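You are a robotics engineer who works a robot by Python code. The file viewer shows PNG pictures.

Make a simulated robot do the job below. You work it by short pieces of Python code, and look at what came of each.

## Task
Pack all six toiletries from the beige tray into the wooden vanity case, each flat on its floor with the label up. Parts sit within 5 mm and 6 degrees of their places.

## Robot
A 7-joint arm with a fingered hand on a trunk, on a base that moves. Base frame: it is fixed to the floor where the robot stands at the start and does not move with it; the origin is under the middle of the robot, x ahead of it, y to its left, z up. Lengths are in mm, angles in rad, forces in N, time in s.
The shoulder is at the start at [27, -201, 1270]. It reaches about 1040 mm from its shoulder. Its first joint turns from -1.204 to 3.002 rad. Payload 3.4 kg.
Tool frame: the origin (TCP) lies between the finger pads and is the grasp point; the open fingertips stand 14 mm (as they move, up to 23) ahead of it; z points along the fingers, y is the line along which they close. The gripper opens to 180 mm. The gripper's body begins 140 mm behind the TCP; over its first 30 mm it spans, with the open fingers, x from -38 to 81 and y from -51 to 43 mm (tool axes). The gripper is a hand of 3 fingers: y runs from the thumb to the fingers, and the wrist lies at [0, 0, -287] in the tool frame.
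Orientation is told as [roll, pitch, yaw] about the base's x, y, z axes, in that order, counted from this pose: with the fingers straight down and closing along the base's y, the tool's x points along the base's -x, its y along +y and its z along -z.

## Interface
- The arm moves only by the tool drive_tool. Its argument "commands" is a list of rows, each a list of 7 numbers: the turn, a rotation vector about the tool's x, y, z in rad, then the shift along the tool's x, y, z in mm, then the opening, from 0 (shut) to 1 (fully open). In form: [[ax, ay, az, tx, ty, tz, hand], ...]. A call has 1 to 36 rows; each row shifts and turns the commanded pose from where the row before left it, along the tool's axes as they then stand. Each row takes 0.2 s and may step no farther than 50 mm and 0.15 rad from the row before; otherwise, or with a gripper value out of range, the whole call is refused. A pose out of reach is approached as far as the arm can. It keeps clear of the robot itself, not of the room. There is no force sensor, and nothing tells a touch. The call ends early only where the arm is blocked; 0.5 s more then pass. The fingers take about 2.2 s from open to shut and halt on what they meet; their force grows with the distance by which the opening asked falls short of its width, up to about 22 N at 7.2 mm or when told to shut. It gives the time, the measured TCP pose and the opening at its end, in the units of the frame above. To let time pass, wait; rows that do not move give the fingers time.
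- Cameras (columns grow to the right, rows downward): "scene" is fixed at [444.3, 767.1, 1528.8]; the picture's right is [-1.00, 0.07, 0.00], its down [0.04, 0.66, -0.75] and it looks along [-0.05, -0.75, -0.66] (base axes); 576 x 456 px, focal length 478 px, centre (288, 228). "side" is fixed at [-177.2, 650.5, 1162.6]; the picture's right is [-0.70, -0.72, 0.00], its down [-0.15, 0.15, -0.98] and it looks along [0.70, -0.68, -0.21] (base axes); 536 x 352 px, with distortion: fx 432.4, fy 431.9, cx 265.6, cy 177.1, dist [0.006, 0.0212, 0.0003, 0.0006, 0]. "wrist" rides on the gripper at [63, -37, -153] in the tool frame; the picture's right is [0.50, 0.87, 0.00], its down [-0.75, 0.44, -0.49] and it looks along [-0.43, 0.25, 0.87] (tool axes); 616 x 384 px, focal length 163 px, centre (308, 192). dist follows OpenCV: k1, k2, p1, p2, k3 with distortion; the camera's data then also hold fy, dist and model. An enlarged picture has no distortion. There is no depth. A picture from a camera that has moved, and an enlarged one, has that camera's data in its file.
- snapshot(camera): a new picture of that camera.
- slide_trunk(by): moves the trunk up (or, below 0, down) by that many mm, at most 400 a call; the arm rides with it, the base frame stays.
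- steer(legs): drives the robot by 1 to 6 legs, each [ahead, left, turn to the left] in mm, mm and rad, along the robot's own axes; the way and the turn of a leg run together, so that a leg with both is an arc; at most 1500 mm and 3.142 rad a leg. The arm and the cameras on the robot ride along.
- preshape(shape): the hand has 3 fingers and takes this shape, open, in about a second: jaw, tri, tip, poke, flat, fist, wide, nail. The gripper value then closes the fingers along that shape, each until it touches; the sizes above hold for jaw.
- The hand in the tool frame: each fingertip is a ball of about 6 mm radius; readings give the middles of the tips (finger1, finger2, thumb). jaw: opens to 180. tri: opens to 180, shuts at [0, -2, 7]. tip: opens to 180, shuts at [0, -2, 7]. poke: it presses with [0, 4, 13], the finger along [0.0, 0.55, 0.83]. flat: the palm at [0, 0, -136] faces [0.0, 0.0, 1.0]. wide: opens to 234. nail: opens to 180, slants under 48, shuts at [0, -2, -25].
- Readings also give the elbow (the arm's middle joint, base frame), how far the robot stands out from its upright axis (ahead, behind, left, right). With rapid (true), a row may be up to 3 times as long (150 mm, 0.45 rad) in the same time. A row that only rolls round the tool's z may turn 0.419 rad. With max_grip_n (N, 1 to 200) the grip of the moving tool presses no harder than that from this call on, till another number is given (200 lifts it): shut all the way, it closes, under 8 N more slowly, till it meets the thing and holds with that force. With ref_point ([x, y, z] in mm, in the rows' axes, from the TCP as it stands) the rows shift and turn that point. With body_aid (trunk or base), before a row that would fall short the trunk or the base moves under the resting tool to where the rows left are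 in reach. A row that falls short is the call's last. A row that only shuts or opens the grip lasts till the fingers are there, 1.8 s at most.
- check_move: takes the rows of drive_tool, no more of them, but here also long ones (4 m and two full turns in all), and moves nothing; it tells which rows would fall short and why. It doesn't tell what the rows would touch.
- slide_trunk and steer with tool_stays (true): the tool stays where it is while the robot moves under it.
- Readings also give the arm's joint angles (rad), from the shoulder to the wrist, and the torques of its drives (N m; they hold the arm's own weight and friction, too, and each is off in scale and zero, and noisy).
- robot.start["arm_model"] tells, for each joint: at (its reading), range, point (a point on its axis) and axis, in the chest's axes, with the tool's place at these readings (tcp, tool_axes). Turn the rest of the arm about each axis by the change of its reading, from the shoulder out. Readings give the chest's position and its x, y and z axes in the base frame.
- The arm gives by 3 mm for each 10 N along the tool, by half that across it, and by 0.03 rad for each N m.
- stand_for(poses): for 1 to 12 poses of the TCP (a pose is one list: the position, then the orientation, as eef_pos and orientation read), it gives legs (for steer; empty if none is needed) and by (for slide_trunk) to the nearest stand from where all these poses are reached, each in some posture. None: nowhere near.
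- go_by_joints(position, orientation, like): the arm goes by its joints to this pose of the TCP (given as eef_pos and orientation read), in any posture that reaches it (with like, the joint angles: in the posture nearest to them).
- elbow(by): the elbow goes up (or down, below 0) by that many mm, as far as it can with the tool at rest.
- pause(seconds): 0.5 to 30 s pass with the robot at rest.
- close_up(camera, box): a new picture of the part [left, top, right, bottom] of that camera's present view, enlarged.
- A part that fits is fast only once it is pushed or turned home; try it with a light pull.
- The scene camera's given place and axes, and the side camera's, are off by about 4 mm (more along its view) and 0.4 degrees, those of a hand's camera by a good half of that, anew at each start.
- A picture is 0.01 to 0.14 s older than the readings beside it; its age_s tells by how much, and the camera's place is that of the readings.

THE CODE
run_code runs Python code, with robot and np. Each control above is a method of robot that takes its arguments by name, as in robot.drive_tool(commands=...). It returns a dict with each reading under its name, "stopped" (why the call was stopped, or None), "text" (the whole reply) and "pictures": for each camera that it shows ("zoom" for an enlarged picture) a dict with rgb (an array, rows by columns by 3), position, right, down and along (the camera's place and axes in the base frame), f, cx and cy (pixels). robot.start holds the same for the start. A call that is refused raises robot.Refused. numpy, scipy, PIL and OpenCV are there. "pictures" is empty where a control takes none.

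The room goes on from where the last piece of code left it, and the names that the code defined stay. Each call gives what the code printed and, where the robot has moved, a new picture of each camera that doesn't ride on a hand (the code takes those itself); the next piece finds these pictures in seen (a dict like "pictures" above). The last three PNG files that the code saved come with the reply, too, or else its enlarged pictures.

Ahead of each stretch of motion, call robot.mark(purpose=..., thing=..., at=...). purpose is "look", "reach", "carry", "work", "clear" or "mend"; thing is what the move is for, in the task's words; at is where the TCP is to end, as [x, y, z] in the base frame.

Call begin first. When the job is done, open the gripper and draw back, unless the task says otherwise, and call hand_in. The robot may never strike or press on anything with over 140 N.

Request:
begin()

```text
The code runs in /workdir/runs/start0.
time: 0.0
eef_pos: [113.4, 241.5, 1183.4]
orientation: [-0.001, 0.003, 0.0]
finger_gap: 179.8
shape: jaw
fingertips: [[82.9, 47.6, 6.9], [-83.6, 47.8, 8.1], [-0.5, -96.2, 6.9]]
joint angles: [2.908, -0.225, -1.819, 1.831, -0.225, 1.042, 3.011]
joint torques: [5.92, 12.34, 2.2, -7.72, 0.82, 0.04, 0.03]
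elbow: [131.1, -84.2, 1621.6]
trunk travel left (down, up): [-376.0, 167.0]
robot x, y, heading: [0.4, -2.5, 0.004]
stands out: [256.0, 256.0, 299.0, 272.0]
chest position: [8.2, -0.4, 1268.7]
chest axes: [[0.9997, 0.0, -0.0248], [0.0, 1.0, 0.0005], [0.0248, -0.0005, 0.9997]]
at 0 s; pictures: scene, side
```

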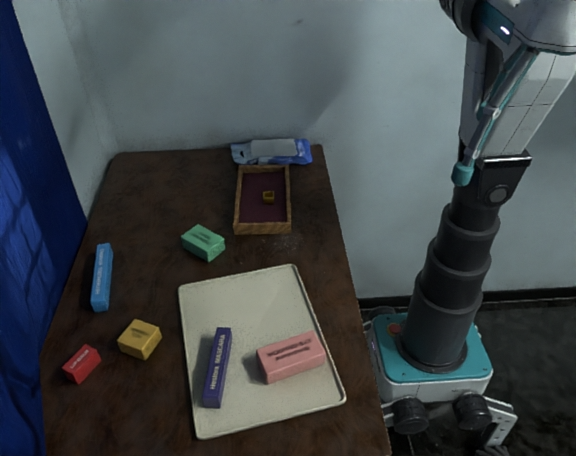

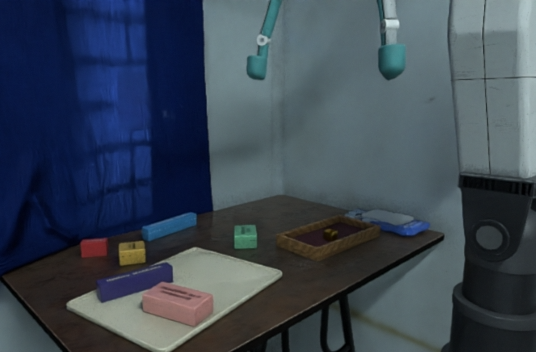

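```python
from PIL import Image
import json
print(robot.start.keys())
print(robot.start['text'])
print(robot.start['arm_model'])
for k,p in robot.start['pictures'].items():
    print(k,{a:b for a,b in p.items() if a!='rgb'})
Z={}
def zoom(name,cam,box):
    r=robot.close_up(camera=cam,box=box)
    p=r['pictures']['zoom']; Z[name]=p
    Image.fromarray(p['rgb']).save(name+'.png')
    print(name,p['rgb'].shape,{a:b for a,b in p.items() if a!='rgb'})
    return p
zoom('case','scene',[205,150,325,245]);
zoom('items','scene',[40,210,360,450]);
zoom('case_side','side',[265,195,395,275]);
```

```text
dict_keys(['stopped', 'text', 'time', 'eef_pos', 'orientation', 'finger_gap', 'shape', 'fingertips', 'joint angles', 'joint torques', 'elbow', 'trunk travel left (down, up)', 'robot x, y, heading', 'stands out', 'chest position', 'chest axes', 'pictures', 'arm_model'])
time: 0.0
eef_pos: [113.4, 241.5, 1183.4]
orientation: [-0.001, 0.003, 0.0]
finger_gap: 179.8
shape: jaw
fingertips: [[82.9, 47.6, 6.9], [-83.6, 47.8, 8.1], [-0.5, -96.2, 6.9]]
joint angles: [2.908, -0.225, -1.819, 1.831, -0.225, 1.042, 3.011]
joint torques: [5.92, 12.34, 2.2, -7.72, 0.82, 0.04, 0.03]
elbow: [131.1, -84.2, 1621.6]
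trunk travel left (down, up): [-376.0, 167.0]
robot x, y, heading: [0.4, -2.5, 0.004]
stands out: [256.0, 256.0, 299.0, 272.0]
chest position: [8.2, -0.4, 1268.7]
chest axes: [[0.9997, 0.0, -0.0248], [0.0, 1.0, 0.0005], [0.0248, -0.0005, 0.9997]]
{'at': [2.90824, -0.22427, -1.81916, 1.8305, -0.22567, 1.04266, 3.00999], 'range': [[-1.15192, 2.96706], [-0.40143, 2.56563], [-2.56563, 2.56563], [0.03491, 2.51327], [-2.86234, 2.86234], [-2.00713, 2.00713], [-3.00197, 3.00197]], 'point': [[18.5, -125.4, 0.6], [18.5, -200.3, 0.6], [44.4, -174.6, 110.1], [110.9, -84.2, 357.1], [133.7, 27.8, 327.4], [98.3, 243.2, 204.6], [99.7, 243.2, 149.6]], 'axis': [[0.0, -1.0, 0.0005], [0.9732, -0.0001, -0.2301], [0.2244, 0.2229, 0.9487], [-0.9559, 0.2397, 0.1698], [0.1256, 0.856, -0.5015], [-0.9911, 0.1312, -0.0244], [0.0245, -0.0005, -0.9997]], 'slides': [False, False, False, False, False, False, False], 'tcp': [105.3, 243.1, -82.5], 'tool_axes': [[-0.9997, -0.0001, -0.0245], [-0.0001, 1.0, -0.0005], [0.0245, -0.0005, -0.9997]]}
scene {'position': array([ 444.3,  767.1, 1528.8]), 'right': array([-0.9979,  0.0655,  0.    ]), 'down': array([ 0.0433,  0.6594, -0.7505]), 'along': array([-0.0492, -0.7489, -0.6609]), 'f': 478.2, 'cx': 288.0, 'cy': 228.0, 'age_s': 0.02}
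wrist {'position': array([  51.7,  203.9, 1337. ]), 'right': array([-4.995e-01,  8.663e-01,  8.000e-04]), 'down': array([0.755 , 0.4349, 0.4909]), 'along': array([ 0.4248,  0.2458, -0.8712]), 'f': 163.3, 'cx': 308.0, 'cy': 192.0, 'age_s': 0.043}
side {'position': array([-177.2,  650.5, 1162.6]), 'right': array([-0.6986, -0.7155,  0.    ]), 'down': array([-0.1508,  0.1472, -0.9775]), 'along': array([ 0.6994, -0.6829, -0.2108]), 'f': 432.4, 'cx': 265.6, 'cy': 177.1, 'fy': 431.9, 'dist': array([0.006 , 0.0212, 0.0003, 0.0006, 0.    ]), 'model': 'radial', 'age_s': 0.019}
case (456, 576, 3) {'position': array([ 444.3,  767.1, 1528.8]), 'right': array([-0.9979,  0.0655,  0.    ]), 'down': array([ 0.0433,  0.6594, -0.7505]), 'along': array([-0.0492, -0.7489, -0.6609]), 'f': 2295.5, 'cx': 398.4, 'cy': 374.4, 'age_s': 0.02}
items (456, 576, 3) {'position': array([ 444.3,  767.1, 1528.8]), 'right': array([-0.9979,  0.0655,  0.    ]), 'down': array([ 0.0433,  0.6594, -0.7505]), 'along': array([-0.0492, -0.7489, -0.6609]), 'f': 860.8, 'cx': 446.4, 'cy': 45.6, 'age_s': 0.02}
case_side (351, 536, 3) {'position': array([-177.2,  650.5, 1162.6]), 'right': array([-0.6986, -0.7155,  0.    ]), 'down': array([-0.1508,  0.1472, -0.9775]), 'along': array([ 0.6994, -0.6829, -0.2108]), 'f': 1784.2, 'cx': 2.5, 'cy': -63.7, 'age_s': 0.019}
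at 0 s; pictures: case.png, items.png, case_side.png
```

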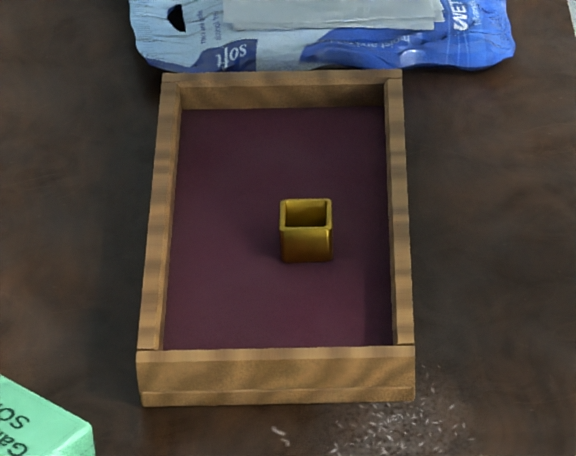

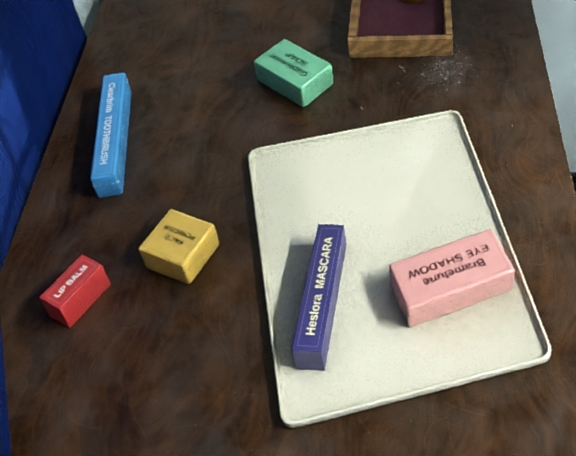

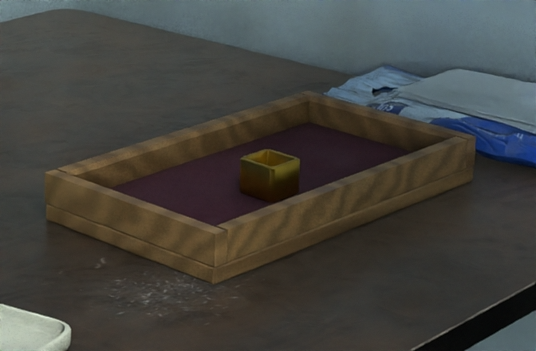

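```python
import cv2
def up(name,s=2):
    im=Image.fromarray(Z[name]['rgb']); im=im.resize((im.width*s,im.height*s),Image.BICUBIC); im.save(name+'_u.png')
def zq(name,cam,c,w=96):
    h=w*(456/576 if cam=='scene' else 352/536 if cam=='side' else 384/616)
    r=robot.close_up(camera=cam,box=[c[0]-w/2,c[1]-h/2,c[0]+w/2,c[1]+h/2])
    p=r['pictures']['zoom']; Z[name]=p
    Image.fromarray(p['rgb']).save(name+'.png'); up(name)
    print(name,p['rgb'].shape,p['f'],p['cx'],p['cy'])
zq('green_sc','scene',(203,243))
zq('blue_sc','scene',(102,277))
zq('yellow_sc','scene',(139,340))
zq('red_sc','scene',(82,364))
zq('purple_sc','scene',(217,367),116)
zq('pink_sc','scene',(291,357))
zq('case_sc','scene',(263,200))
zq('green_sd','side',(245,237),90)
zq('blue_sd','side',(169,226),90)
zq('yellow_sd','side',(131,252),90)
zq('red_sd','side',(94,247),90)
zq('purple_sd','side',(134,282),90)
zq('pink_sd','side',(177,303),90)
zq('case_sd','side',(329,238),110)
p=robot.snapshot(camera='wrist')['pictures']['wrist']; Z['w0']=p
Image.fromarray(p['rgb']).save('w0.png'); up('w0')
import os;print(os.getcwd())
```

```text
green_sc (456, 576, 3) 2869.3 798.0 138.0
blue_sc (456, 576, 3) 2869.3 1404.0 -66.0
yellow_sc (456, 576, 3) 2869.3 1182.0 -444.0
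red_sc (456, 576, 3) 2869.3 1524.0 -588.0
purple_sc (456, 576, 3) 2374.6 640.6 -462.2
pink_sc (456, 576, 3) 2869.3 270.0 -546.0
case_sc (456, 576, 3) 2869.3 438.0 396.0
green_sd (351, 536, 3) 2562.4 390.1 -179.9
blue_sd (351, 536, 3) 2558.9 839.2 -114.2
yellow_sd (351, 536, 3) 2558.9 1063.6 -267.9
red_sd (351, 536, 3) 2558.9 1281.8 -237.9
purple_sd (351, 536, 3) 2558.9 1045.7 -445.1
pink_sd (351, 536, 3) 2562.4 792.4 -570.5
case_sd (351, 536, 3) 2099.1 -39.6 -120.4
/workdir/runs/start0
at 0 s; pictures: case_sd_u.png, w0.png, w0_u.png
```

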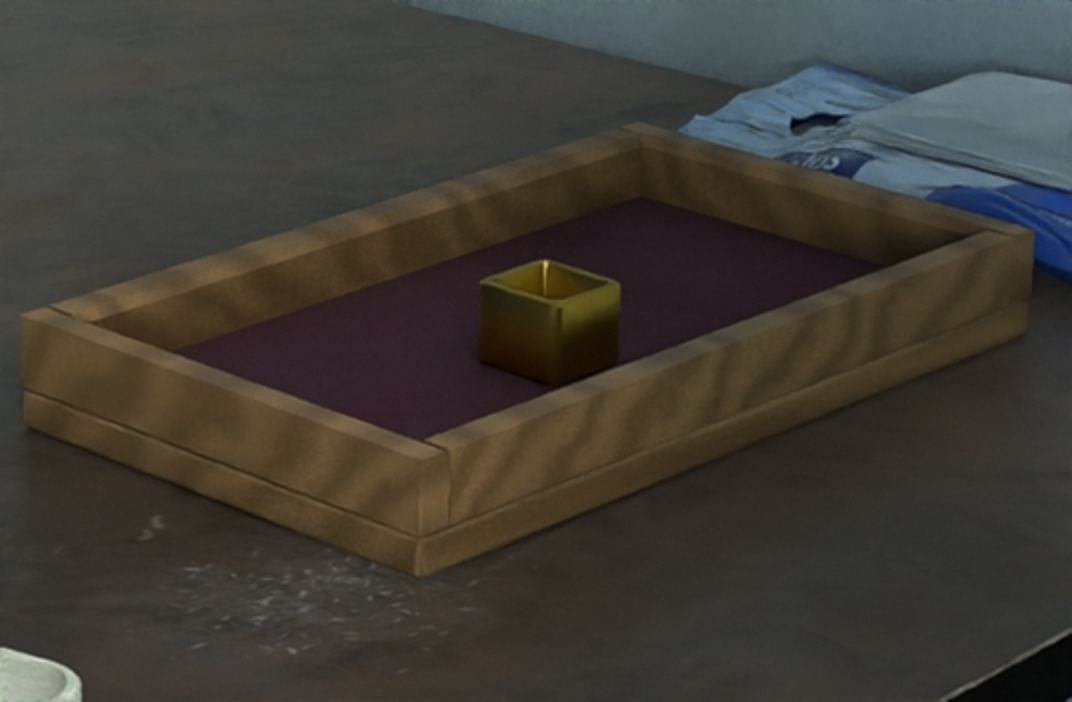

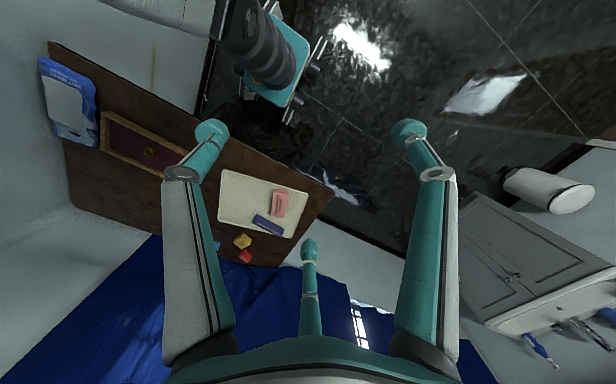

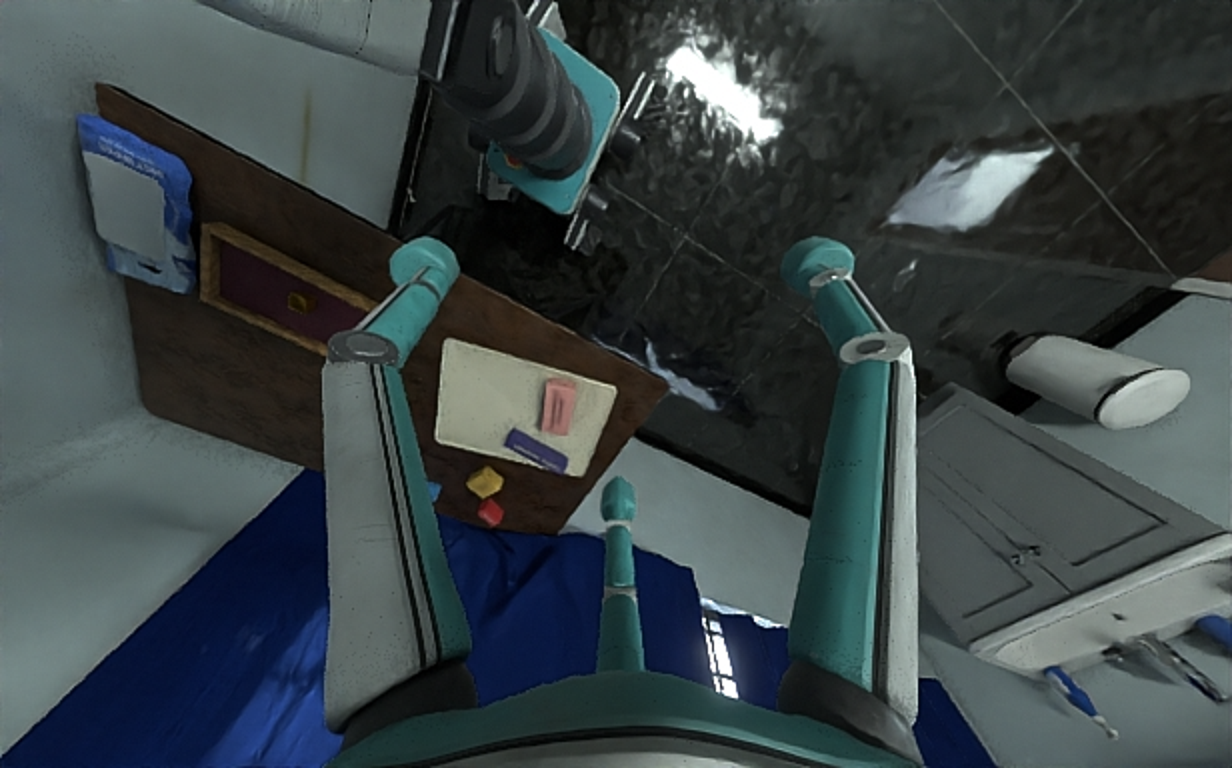

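View /workdir/runs/start0/case_sc_u.png

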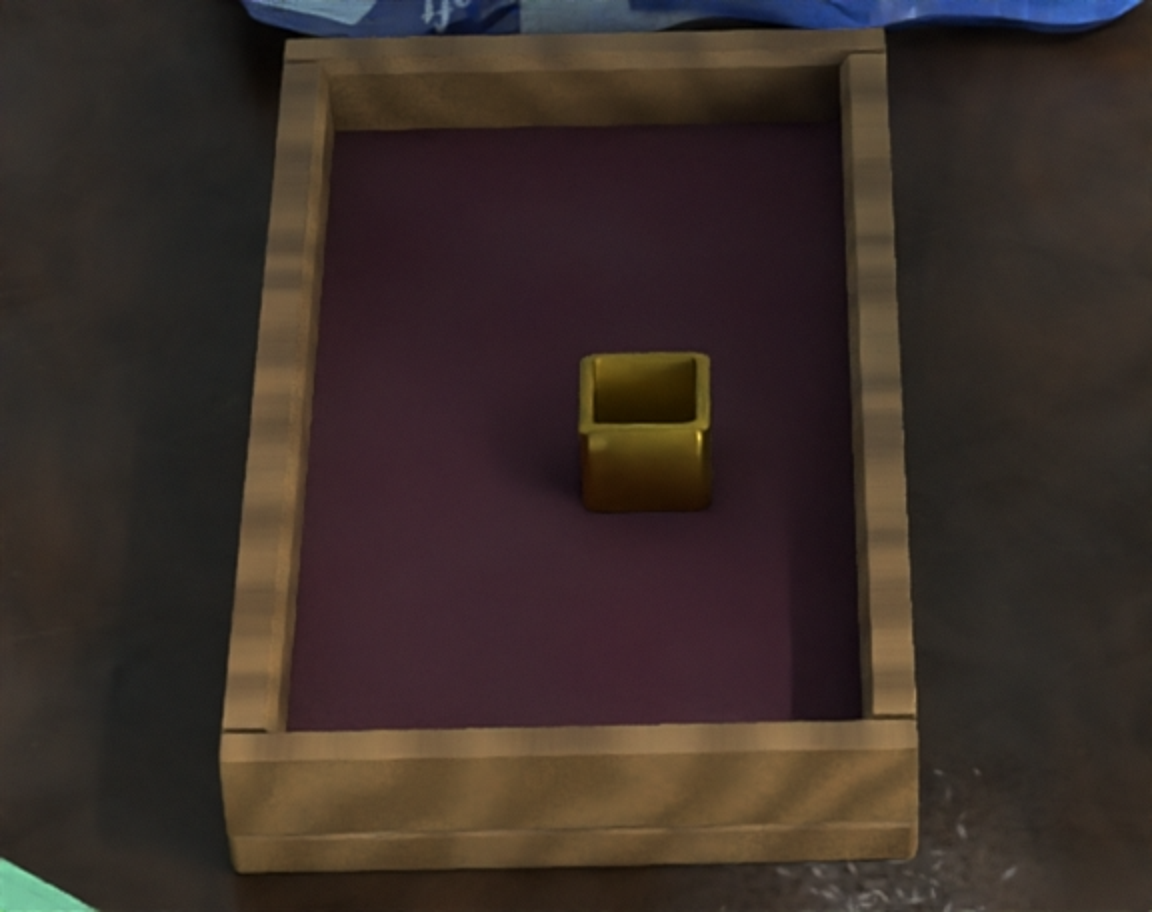

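View /workdir/runs/start0/green_sc_u.png

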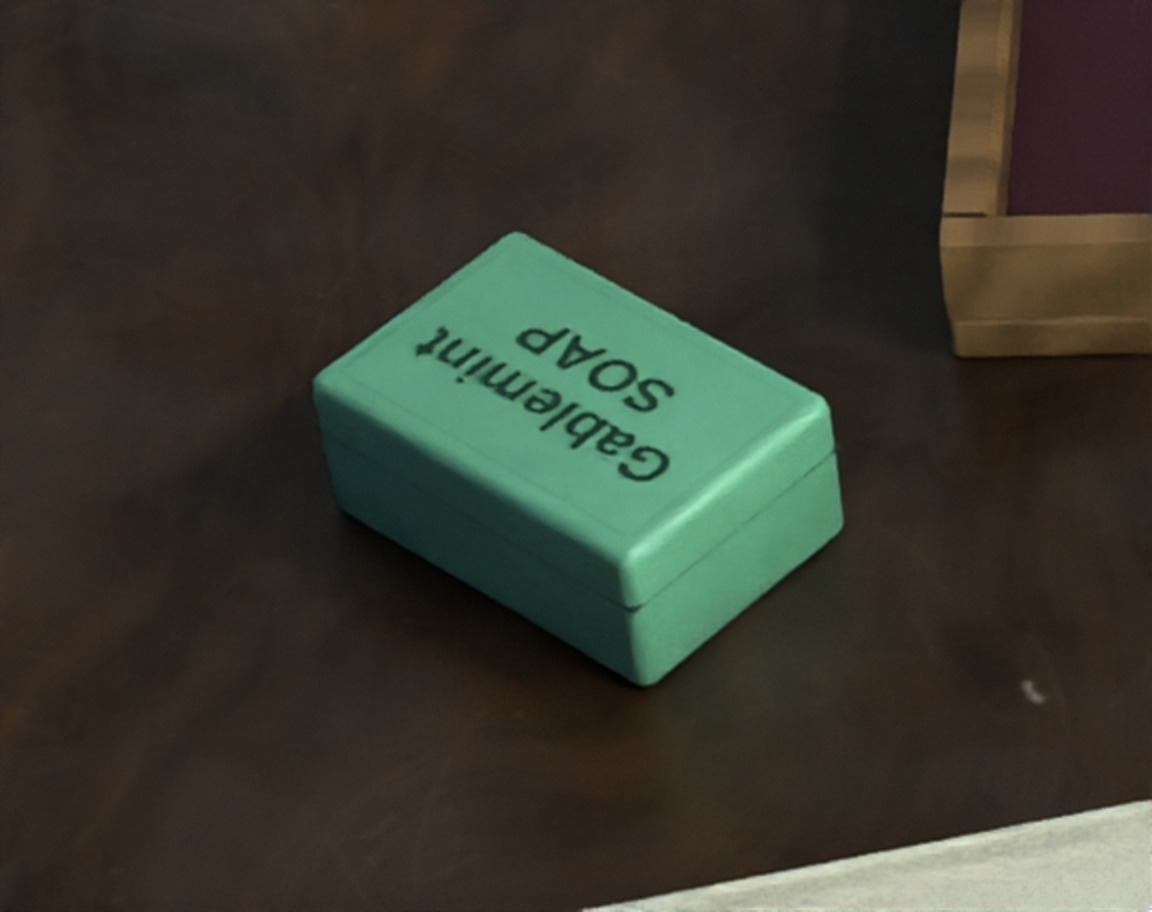

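View /workdir/runs/start0/green_sd_u.png

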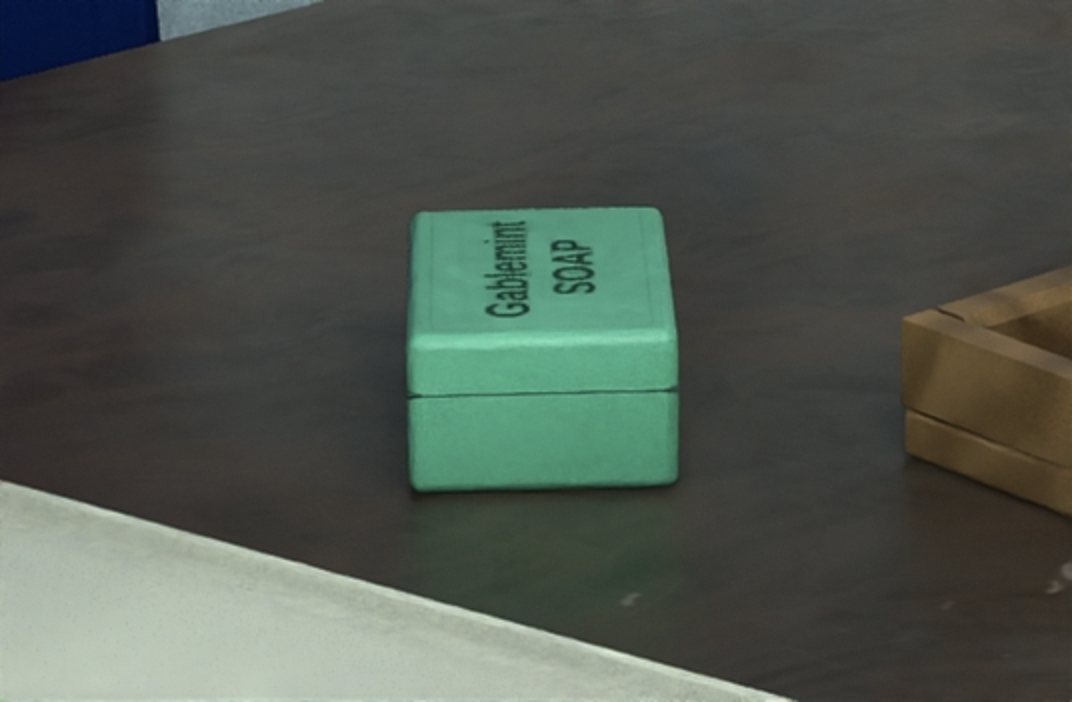

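View /workdir/runs/start0/blue_sc_u.png

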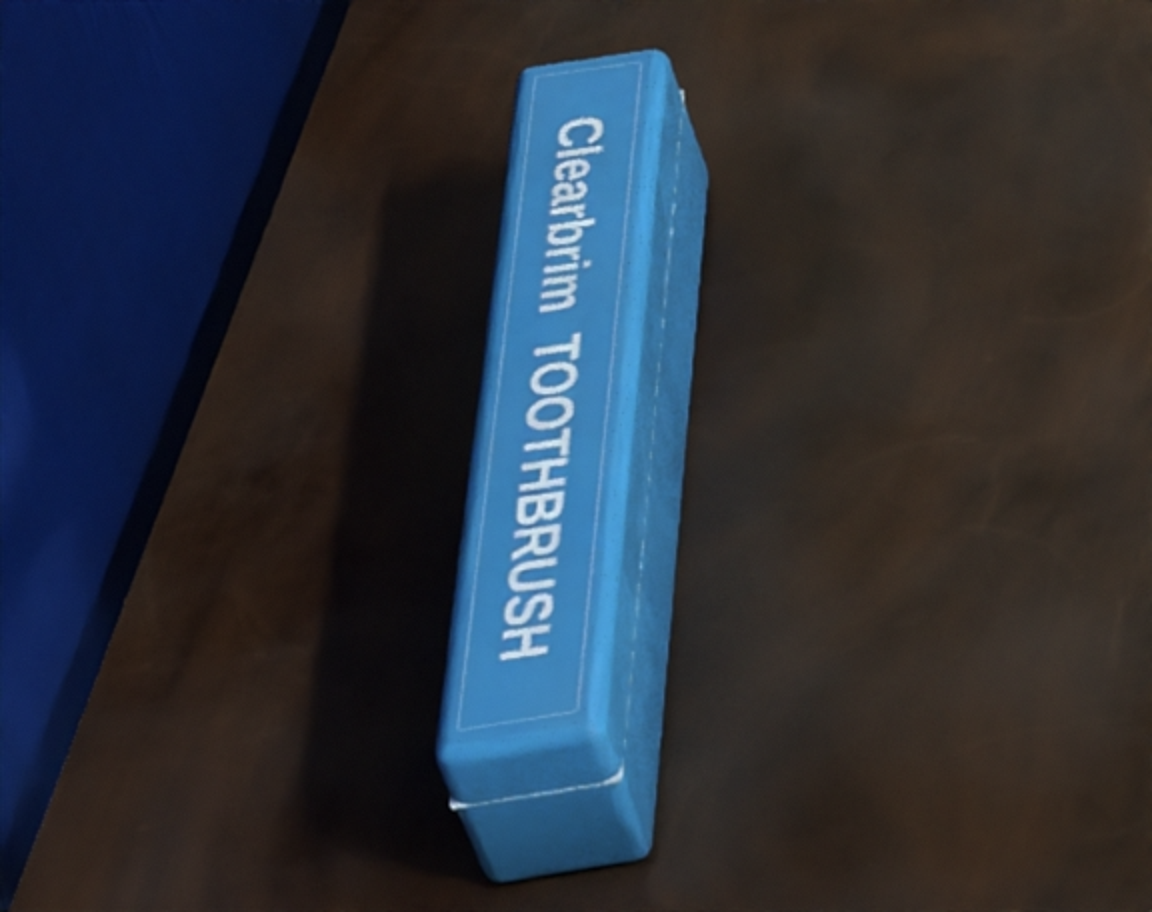

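View /workdir/runs/start0/blue_sd_u.png

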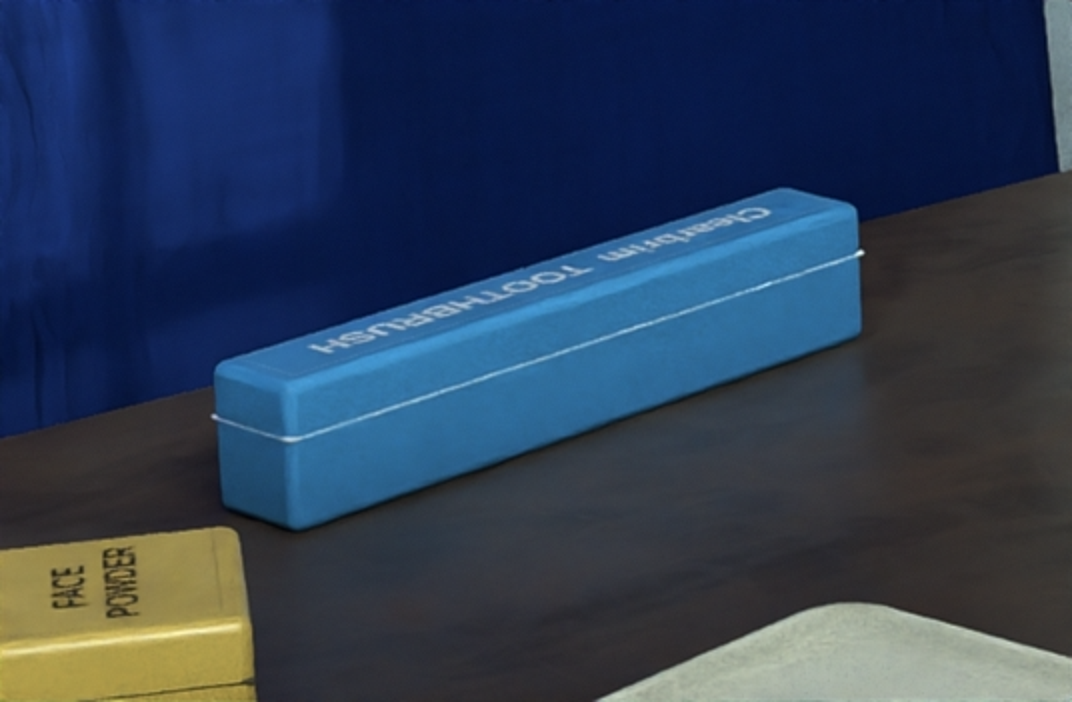

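View /workdir/runs/start0/yellow_sc_u.png

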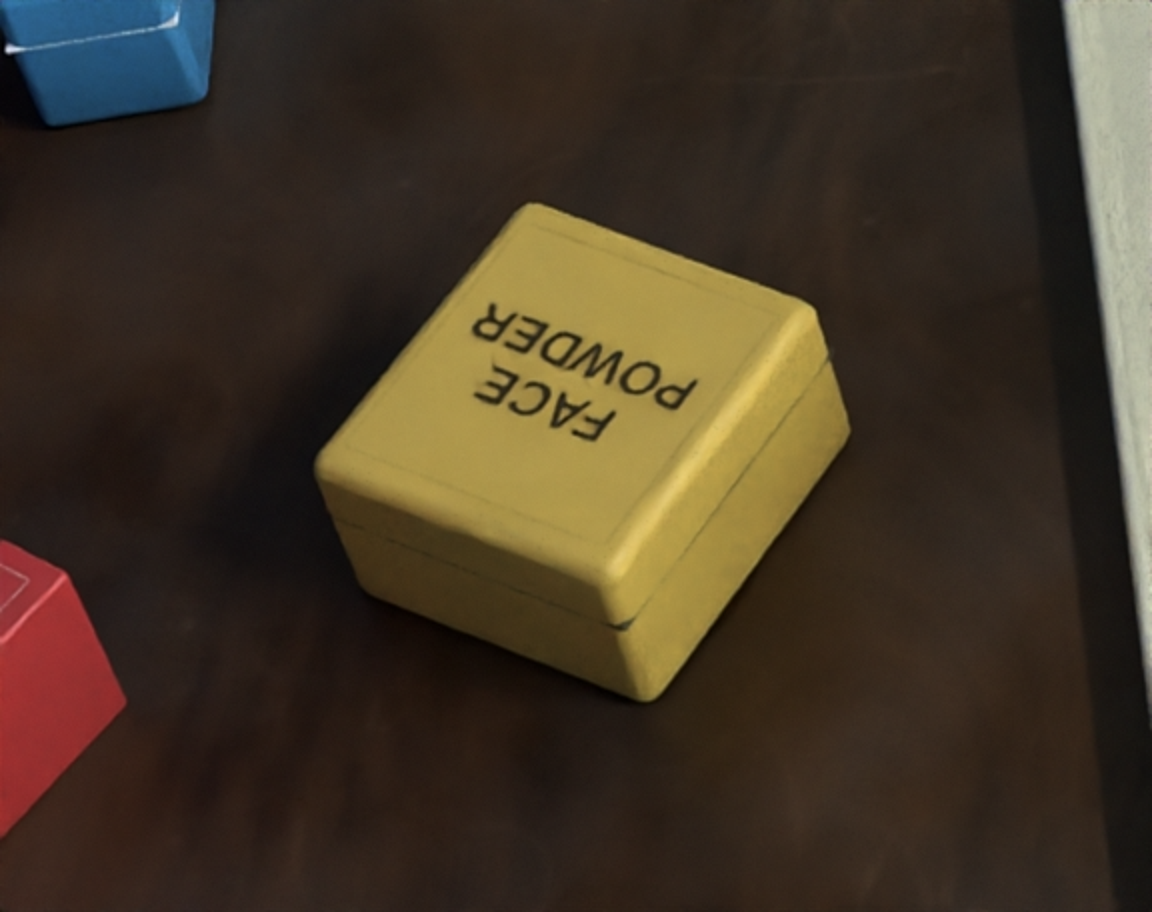

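View /workdir/runs/start0/yellow_sd_u.png

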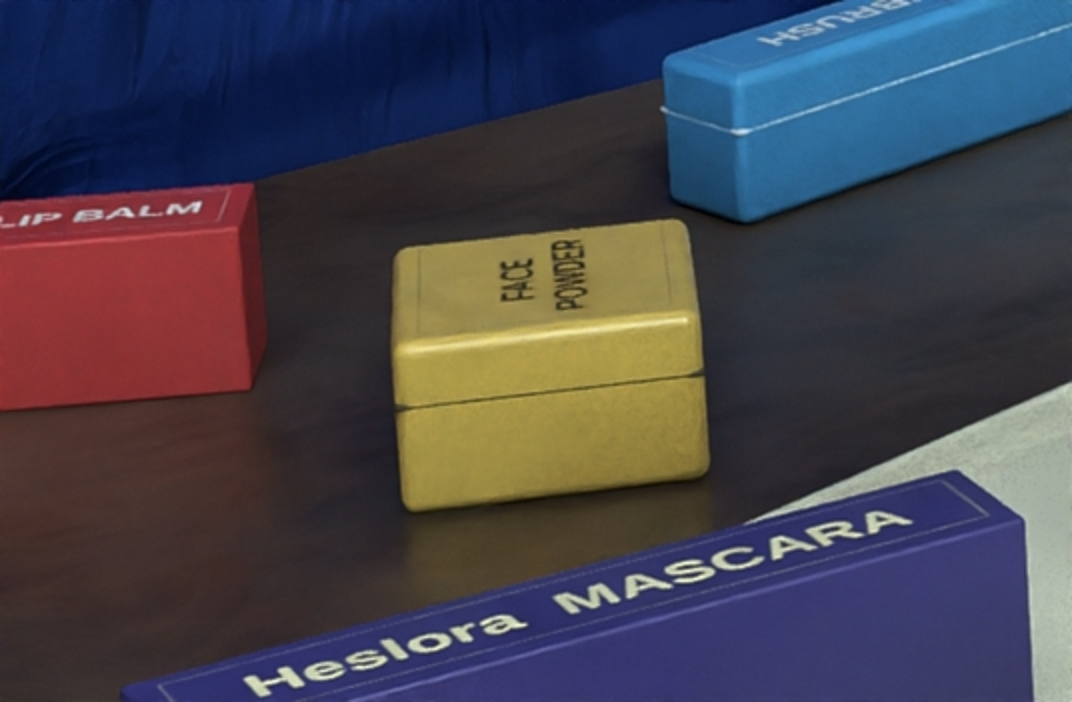

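View /workdir/runs/start0/red_sc_u.png

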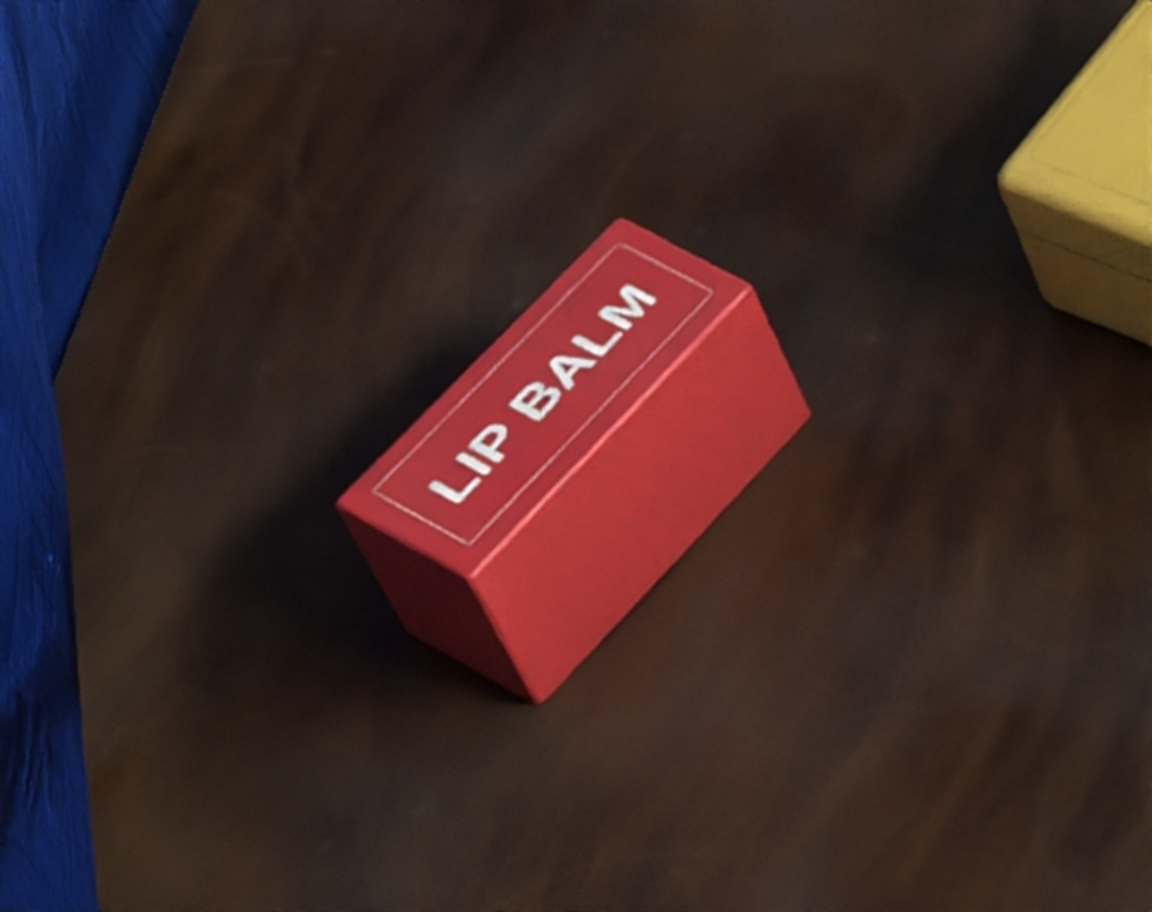

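View /workdir/runs/start0/red_sd_u.png

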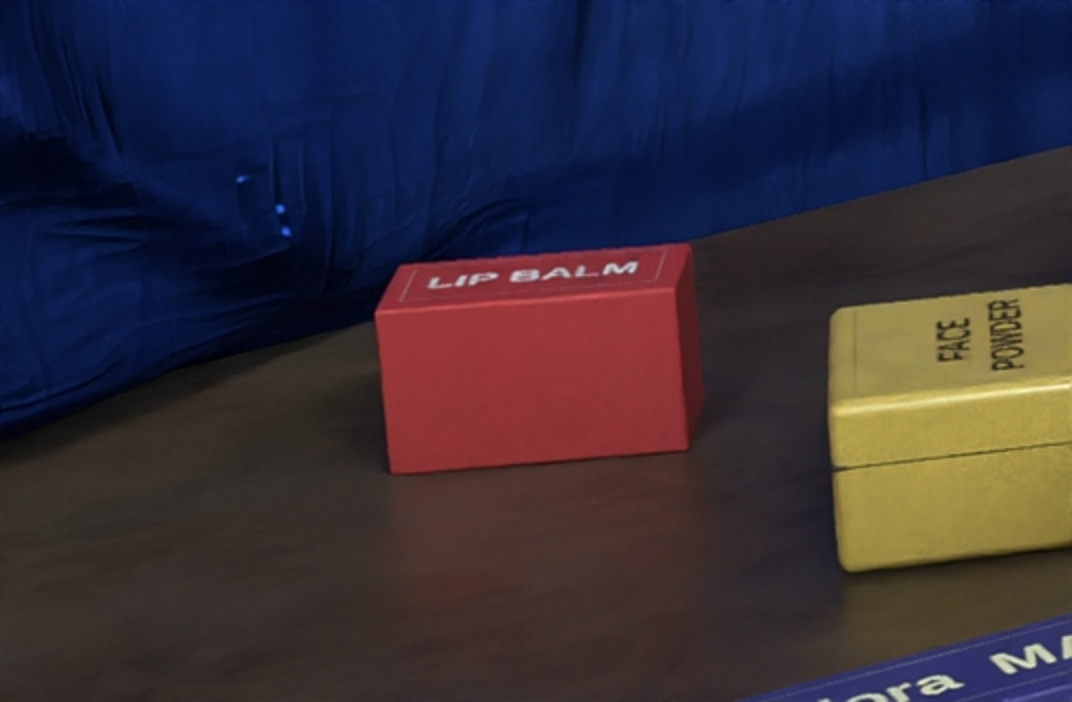

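View /workdir/runs/start0/purple_sc_u.png

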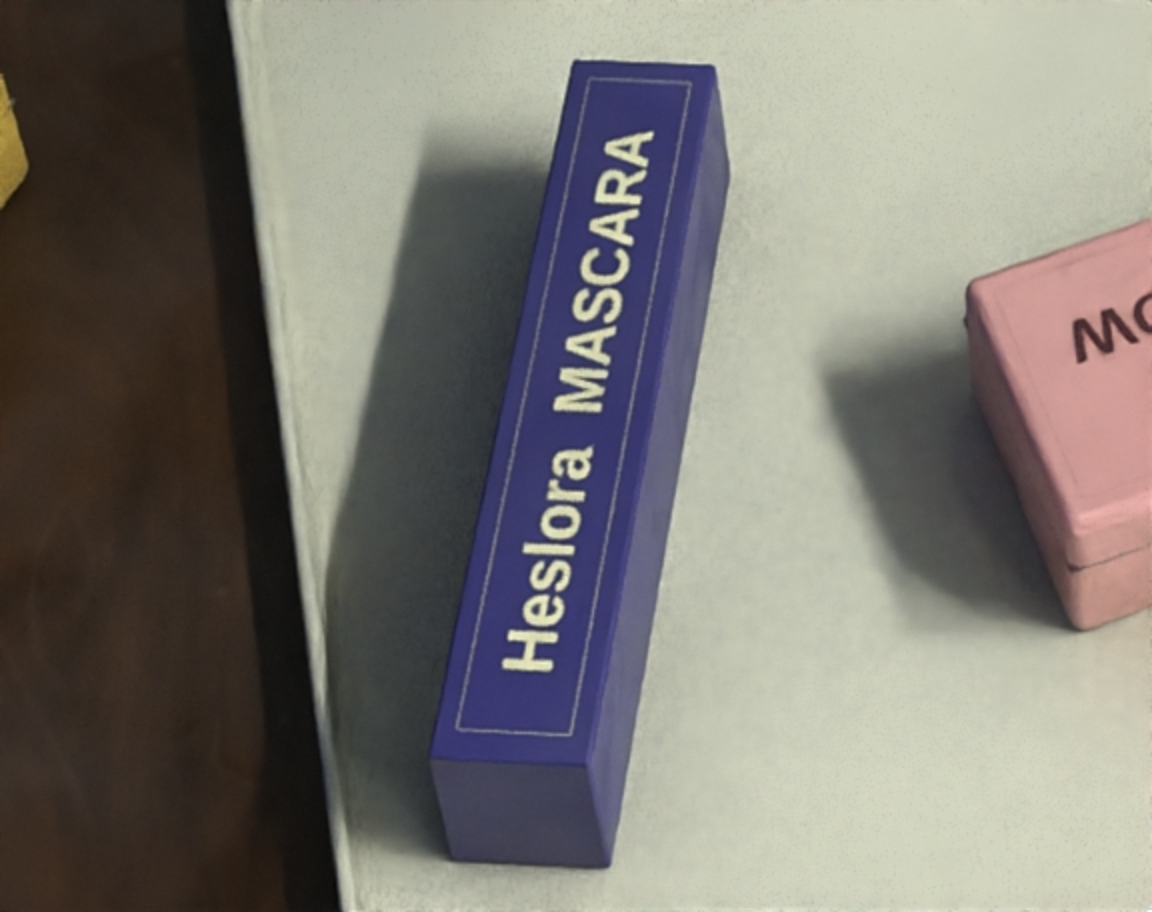

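View /workdir/runs/start0/purple_sd_u.png

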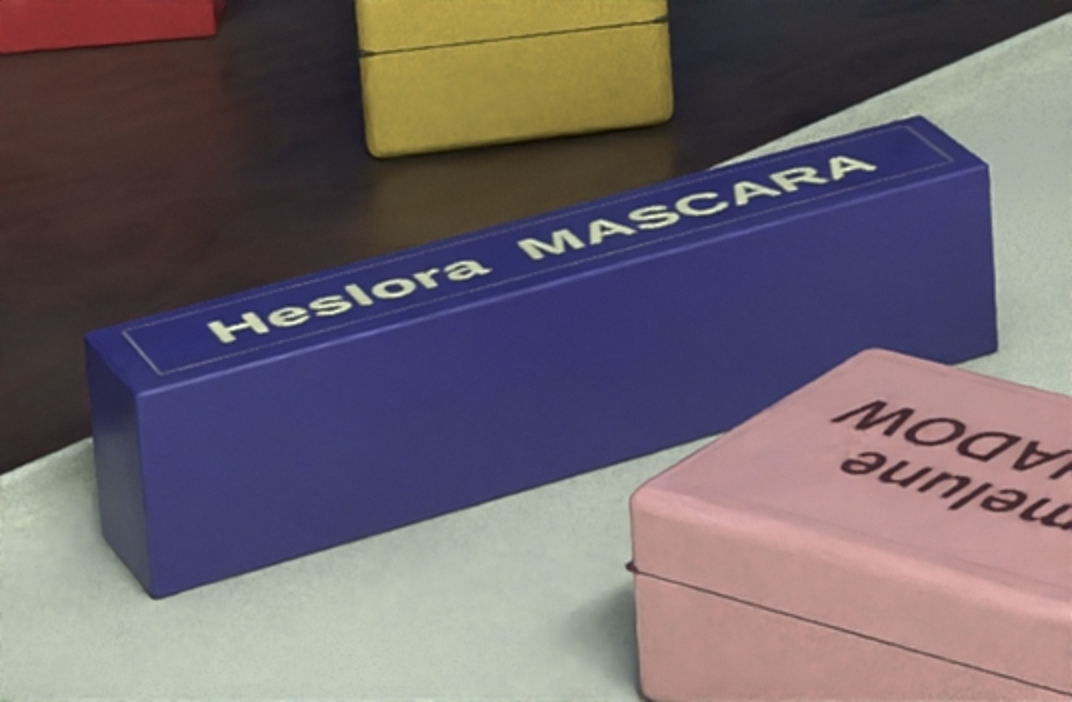

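View /workdir/runs/start0/pink_sc_u.png

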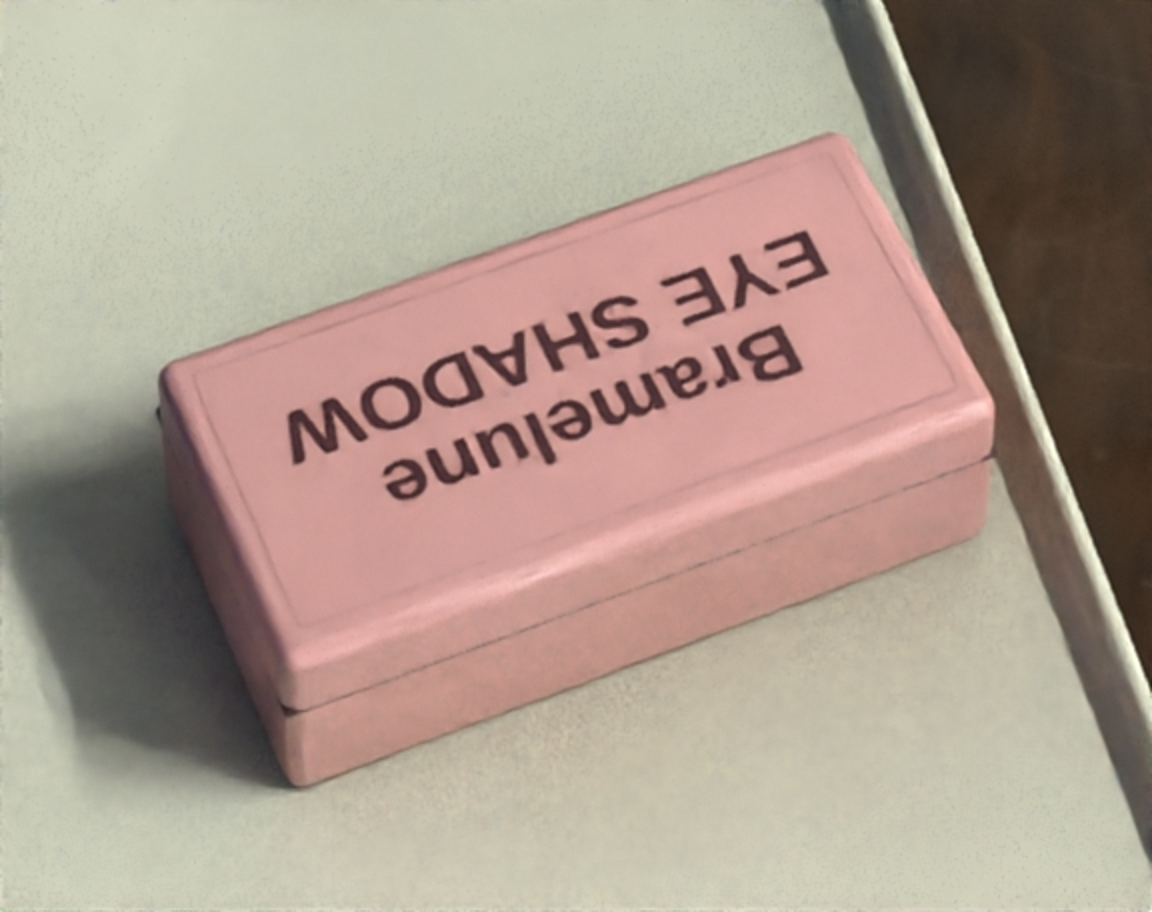

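View /workdir/runs/start0/pink_sd_u.png

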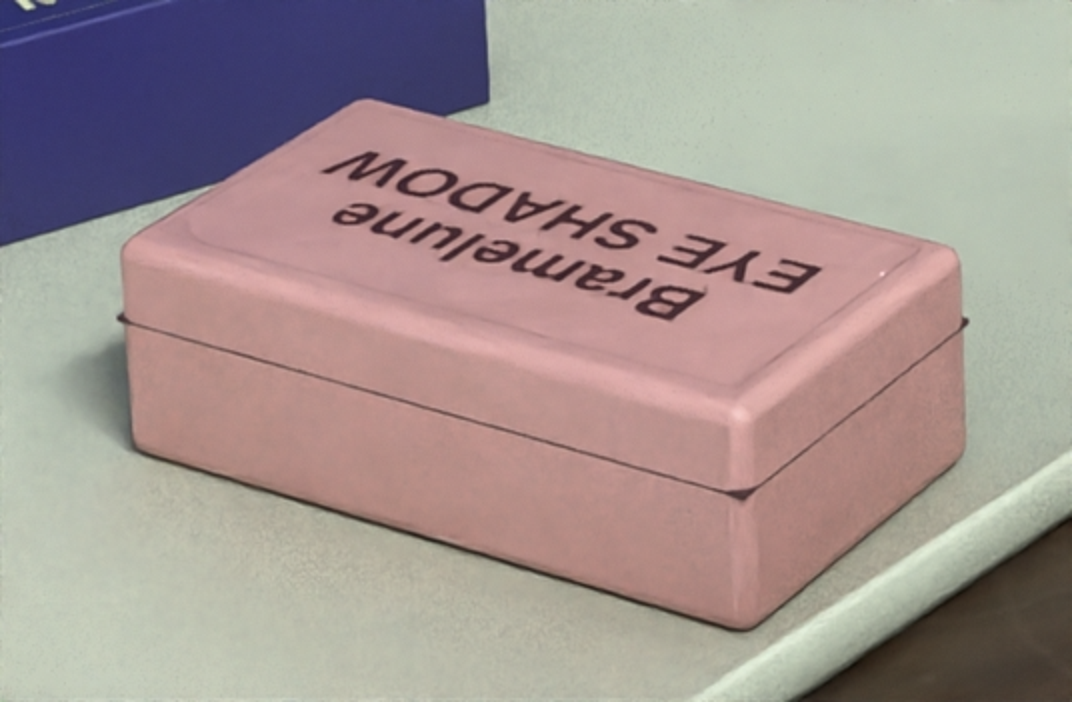

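```python
from scipy.spatial.transform import Rotation as Rot
from scipy.optimize import least_squares
from scipy.spatial import ConvexHull
from scipy.ndimage import map_coordinates, gaussian_filter
np.set_printoptions(precision=2,suppress=True,linewidth=150)
def camR(p):
    M=np.array([p['right'],p['down'],p['along']]); u,s,vt=np.linalg.svd(M); return u@vt
def proj(p,X,d=None):
    R=camR(p); c=np.array(p['position'],float)
    if d is not None:
        c=c+R.T@d[:3]; R=Rot.from_rotvec(d[3:6]).as_matrix()@R
    q=(np.atleast_2d(X)-c)@R.T
    return np.c_[p['f']*q[:,0]/q[:,2]+p['cx'],p['f']*q[:,1]/q[:,2]+p['cy']], q[:,2]
def ray(p,uv,d=None):
    R=camR(p); c=np.array(p['position'],float)
    if d is not None:
        c=c+R.T@d[:3]; R=Rot.from_rotvec(d[3:6]).as_matrix()@R
    v=R.T@np.array([(uv[0]-p['cx'])/p['f'],(uv[1]-p['cy'])/p['f'],1]); return c,v/np.linalg.norm(v)
def tri(obs):
    A=np.zeros((3,3));b=np.zeros(3);rs=[]
    for n,uv in obs:
        c,v=ray(Z[n],np.array(uv)/2); M=np.eye(3)-np.outer(v,v);A+=M;b+=M@c;rs.append((c,M))
    X=np.linalg.solve(A,b); return X,[round(np.linalg.norm(M@(X-c)),1) for c,M in rs]
def onz(n,uv,z,d=None,s=2):
    c,v=ray(Z[n],np.array(uv)/s,d); return c+v*(z-c[2])/v[2]
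print('case')
for a,b in [((286,40),(637,122)),((884,30),(1032,230)),((221,760),(21,315)),((917,748),(421,462)),((236,873),(24,427)),((916,858),(419,577)),((334,132),(640,197))]:
    print(tri([('case_sc',a),('case_sd',b)]))
print('red')
for a,b in [((336,503),(399,264)),((621,217),(692,243)),((753,286),(676,289)),((473,579),(375,313)),((539,704),(391,474)),((812,411),(689,449))]:
    print(tri([('red_sc',a),('red_sd',b)]))
print('purple')
for a,b in [((573,60),(920,115)),((716,65),(989,165)),((588,765),(138,395)),((430,757),(85,336)),((610,868),(156,600))]:
    print(tri([('purple_sc',a),('purple_sd',b)]))
```

```text
case
(array([ 506.18, -306.72,  808.46]), [np.float64(2.7), np.float64(2.7)])
(array([ 373.41, -299.72,  809.69]), [np.float64(2.9), np.float64(2.9)])
(array([515.58, -63.1 , 808.4 ]), [np.float64(2.5), np.float64(2.5)])
(array([383.03, -56.98, 809.03]), [np.float64(2.6), np.float64(2.6)])
(array([514.88, -63.65, 778.83]), [np.float64(2.4), np.float64(2.4)])
(array([383.  , -57.06, 781.02]), [np.float64(2.3), np.float64(2.3)])
(array([ 496.57, -296.12,  790.58]), [np.float64(2.7), np.float64(2.7)])
red
(array([799.48, 289.14, 809.74]), [np.float64(1.2), np.float64(1.2)])
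(array([771.23, 242.57, 809.6 ]), [np.float64(1.2), np.float64(1.2)])
(array([748.88, 256.04, 809.53]), [np.float64(1.2), np.float64(1.2)])
(array([776.88, 302.71, 809.45]), [np.float64(1.2), np.float64(1.2)])
(array([777.15, 302.56, 776.45]), [np.float64(1.2), np.float64(1.2)])
(array([748.72, 255.96, 776.7 ]), [np.float64(1.4), np.float64(1.4)])
purple
(array([539.35, 225.69, 815.54]), [np.float64(1.6), np.float64(1.6)])
(array([513.09, 228.8 , 815.8 ]), [np.float64(1.7), np.float64(1.7)])
(array([530.4 , 365.34, 815.21]), [np.float64(1.0), np.float64(1.0)])
(array([556.06, 362.22, 814.91]), [np.float64(1.1), np.float64(1.1)])
(array([529.92, 365.49, 782.12]), [np.float64(1.0), np.float64(1.0)])
at 0 s; pictures: none, as the robot has not moved
```

```python
def boxpts(cx,cy,yaw,L,W,z0,z1,r=0):
    c,s=np.cos(yaw),np.sin(yaw)
    return np.array([[cx+a*(L/2-r)*c-b*(W/2-r)*s,cy+a*(L/2-r)*s+b*(W/2-r)*c,z] for z in (z0+r,z1-r) for a,b in ((1,1),(-1,1),(-1,-1),(1,-1))])
# initial guesses from top corners in the scene zooms
tops={'red':([(336,503),(621,217),(753,286),(473,579)],810),
'purple':([(430,757),(573,60),(716,65),(588,765)],815.5),
'green':([(310,380),(630,565),(830,400),(516,228)],810),
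'blue':([(437,760),(522,68),(662,46),(608,738)],810),
'yellow':([(312,465),(610,582),(815,305),(528,198)],810),
'pink':([(158,367),(838,128),(997,405),(293,672)],815.5)}
B0={}
for k,(pts,z) in tops.items():
    P=np.array([onz(k+'_sc',u,z) for u in pts])[:,:2]
    e=(P[1]-P[0]+P[2]-P[3])/2; w=(P[3]-P[0]+P[2]-P[1])/2
    B0[k]=[*P.mean(0),np.arctan2(e[1],e[0]),np.linalg.norm(e),np.linalg.norm(w),z]
    print(k,np.array(B0[k]),np.degrees(B0[k][2]))
for n,uv in [('post',(580,354)),('post',(711,352)),('post',(711,430)),('post',(579,432))]:
    print(onz('case_sc',uv,812))
```

```text
red [774.04 271.48  -2.11  54.43  26.34 810.  ] -121.15849052513174
purple [534.58 293.96  -1.69 138.75  26.12 815.5 ] -97.06771644513317
green [582.6  -27.86   2.43  81.57  53.82 810.  ] 139.4189007707604
blue [785.58  60.62  -1.42 166.84  25.59 810.  ] -81.29728253085167
yellow [681.39 225.56   2.68  53.18  53.69 810.  ] 153.60651320834302
pink [407.25 284.11  -2.8  109.6   53.83 815.5 ] -160.66594258265982
[ 443.1  -186.06  812.  ]
[ 416.02 -184.97  812.  ]
[ 417.17 -158.67  812.  ]
[ 444.01 -159.77  812.  ]
at 0 s; pictures: none, as the robot has not moved
```

```python
pieces={'blue':(1,6),'purple':(1,5),'pink':(2,4),'green':(2,3),'yellow':(2,2),'red':(1,2)}
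def solve(post):
    sols=[]
    def rec(g,left,pl):
        e=np.argwhere(g.T=='.')
        if len(e)==0: sols.append((g.copy(),dict(pl)));return
        j,i=e[0]
        for k in left:
            for a,b in {pieces[k],pieces[k][::-1]}:
                if i+a<=4 and j+b<=8 and (g[i:i+a,j:j+b]=='.').all():
                    g[i:i+a,j:j+b]=k[0] if k!='pink' else 'K'
                    rec(g,[x for x in left if x!=k],pl+[(k,(i,j,a,b))])
                    g[i:i+a,j:j+b]='.'
    g=np.full((4,8),'.');g[post]='#';rec(g,list(pieces),[]);return sols
sols=solve((1,4))
for g,pl in sols:
    print('\n'.join(''.join(r) for r in g[::-1]));print(pl);print()
zq('f1','side',(392,50),130)
zq('f2','side',(260,50),130)
zq('fw','wrist',(205,160),160)
```

```text
bbbbbbyy
KKKKrryy
KKKK#ggg
pppppggg
{'purple': (np.int64(0), np.int64(0), 1, 5), 'pink': (np.int64(1), np.int64(0), 2, 4), 'blue': (np.int64(3), np.int64(0), 1, 6), 'red': (np.int64(2), np.int64(4), 1, 2), 'green': (np.int64(0), np.int64(5), 2, 3), 'yellow': (np.int64(2), np.int64(6), 2, 2)}

f1 (351, 536, 3) 1776.1 -249.6 697.2
f2 (351, 536, 3) 1777.7 290.9 698.1
fw (384, 616, 3) 628.3 704.3 315.1
at 0 s; pictures: f2_u.png, fw.png, fw_u.png
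```

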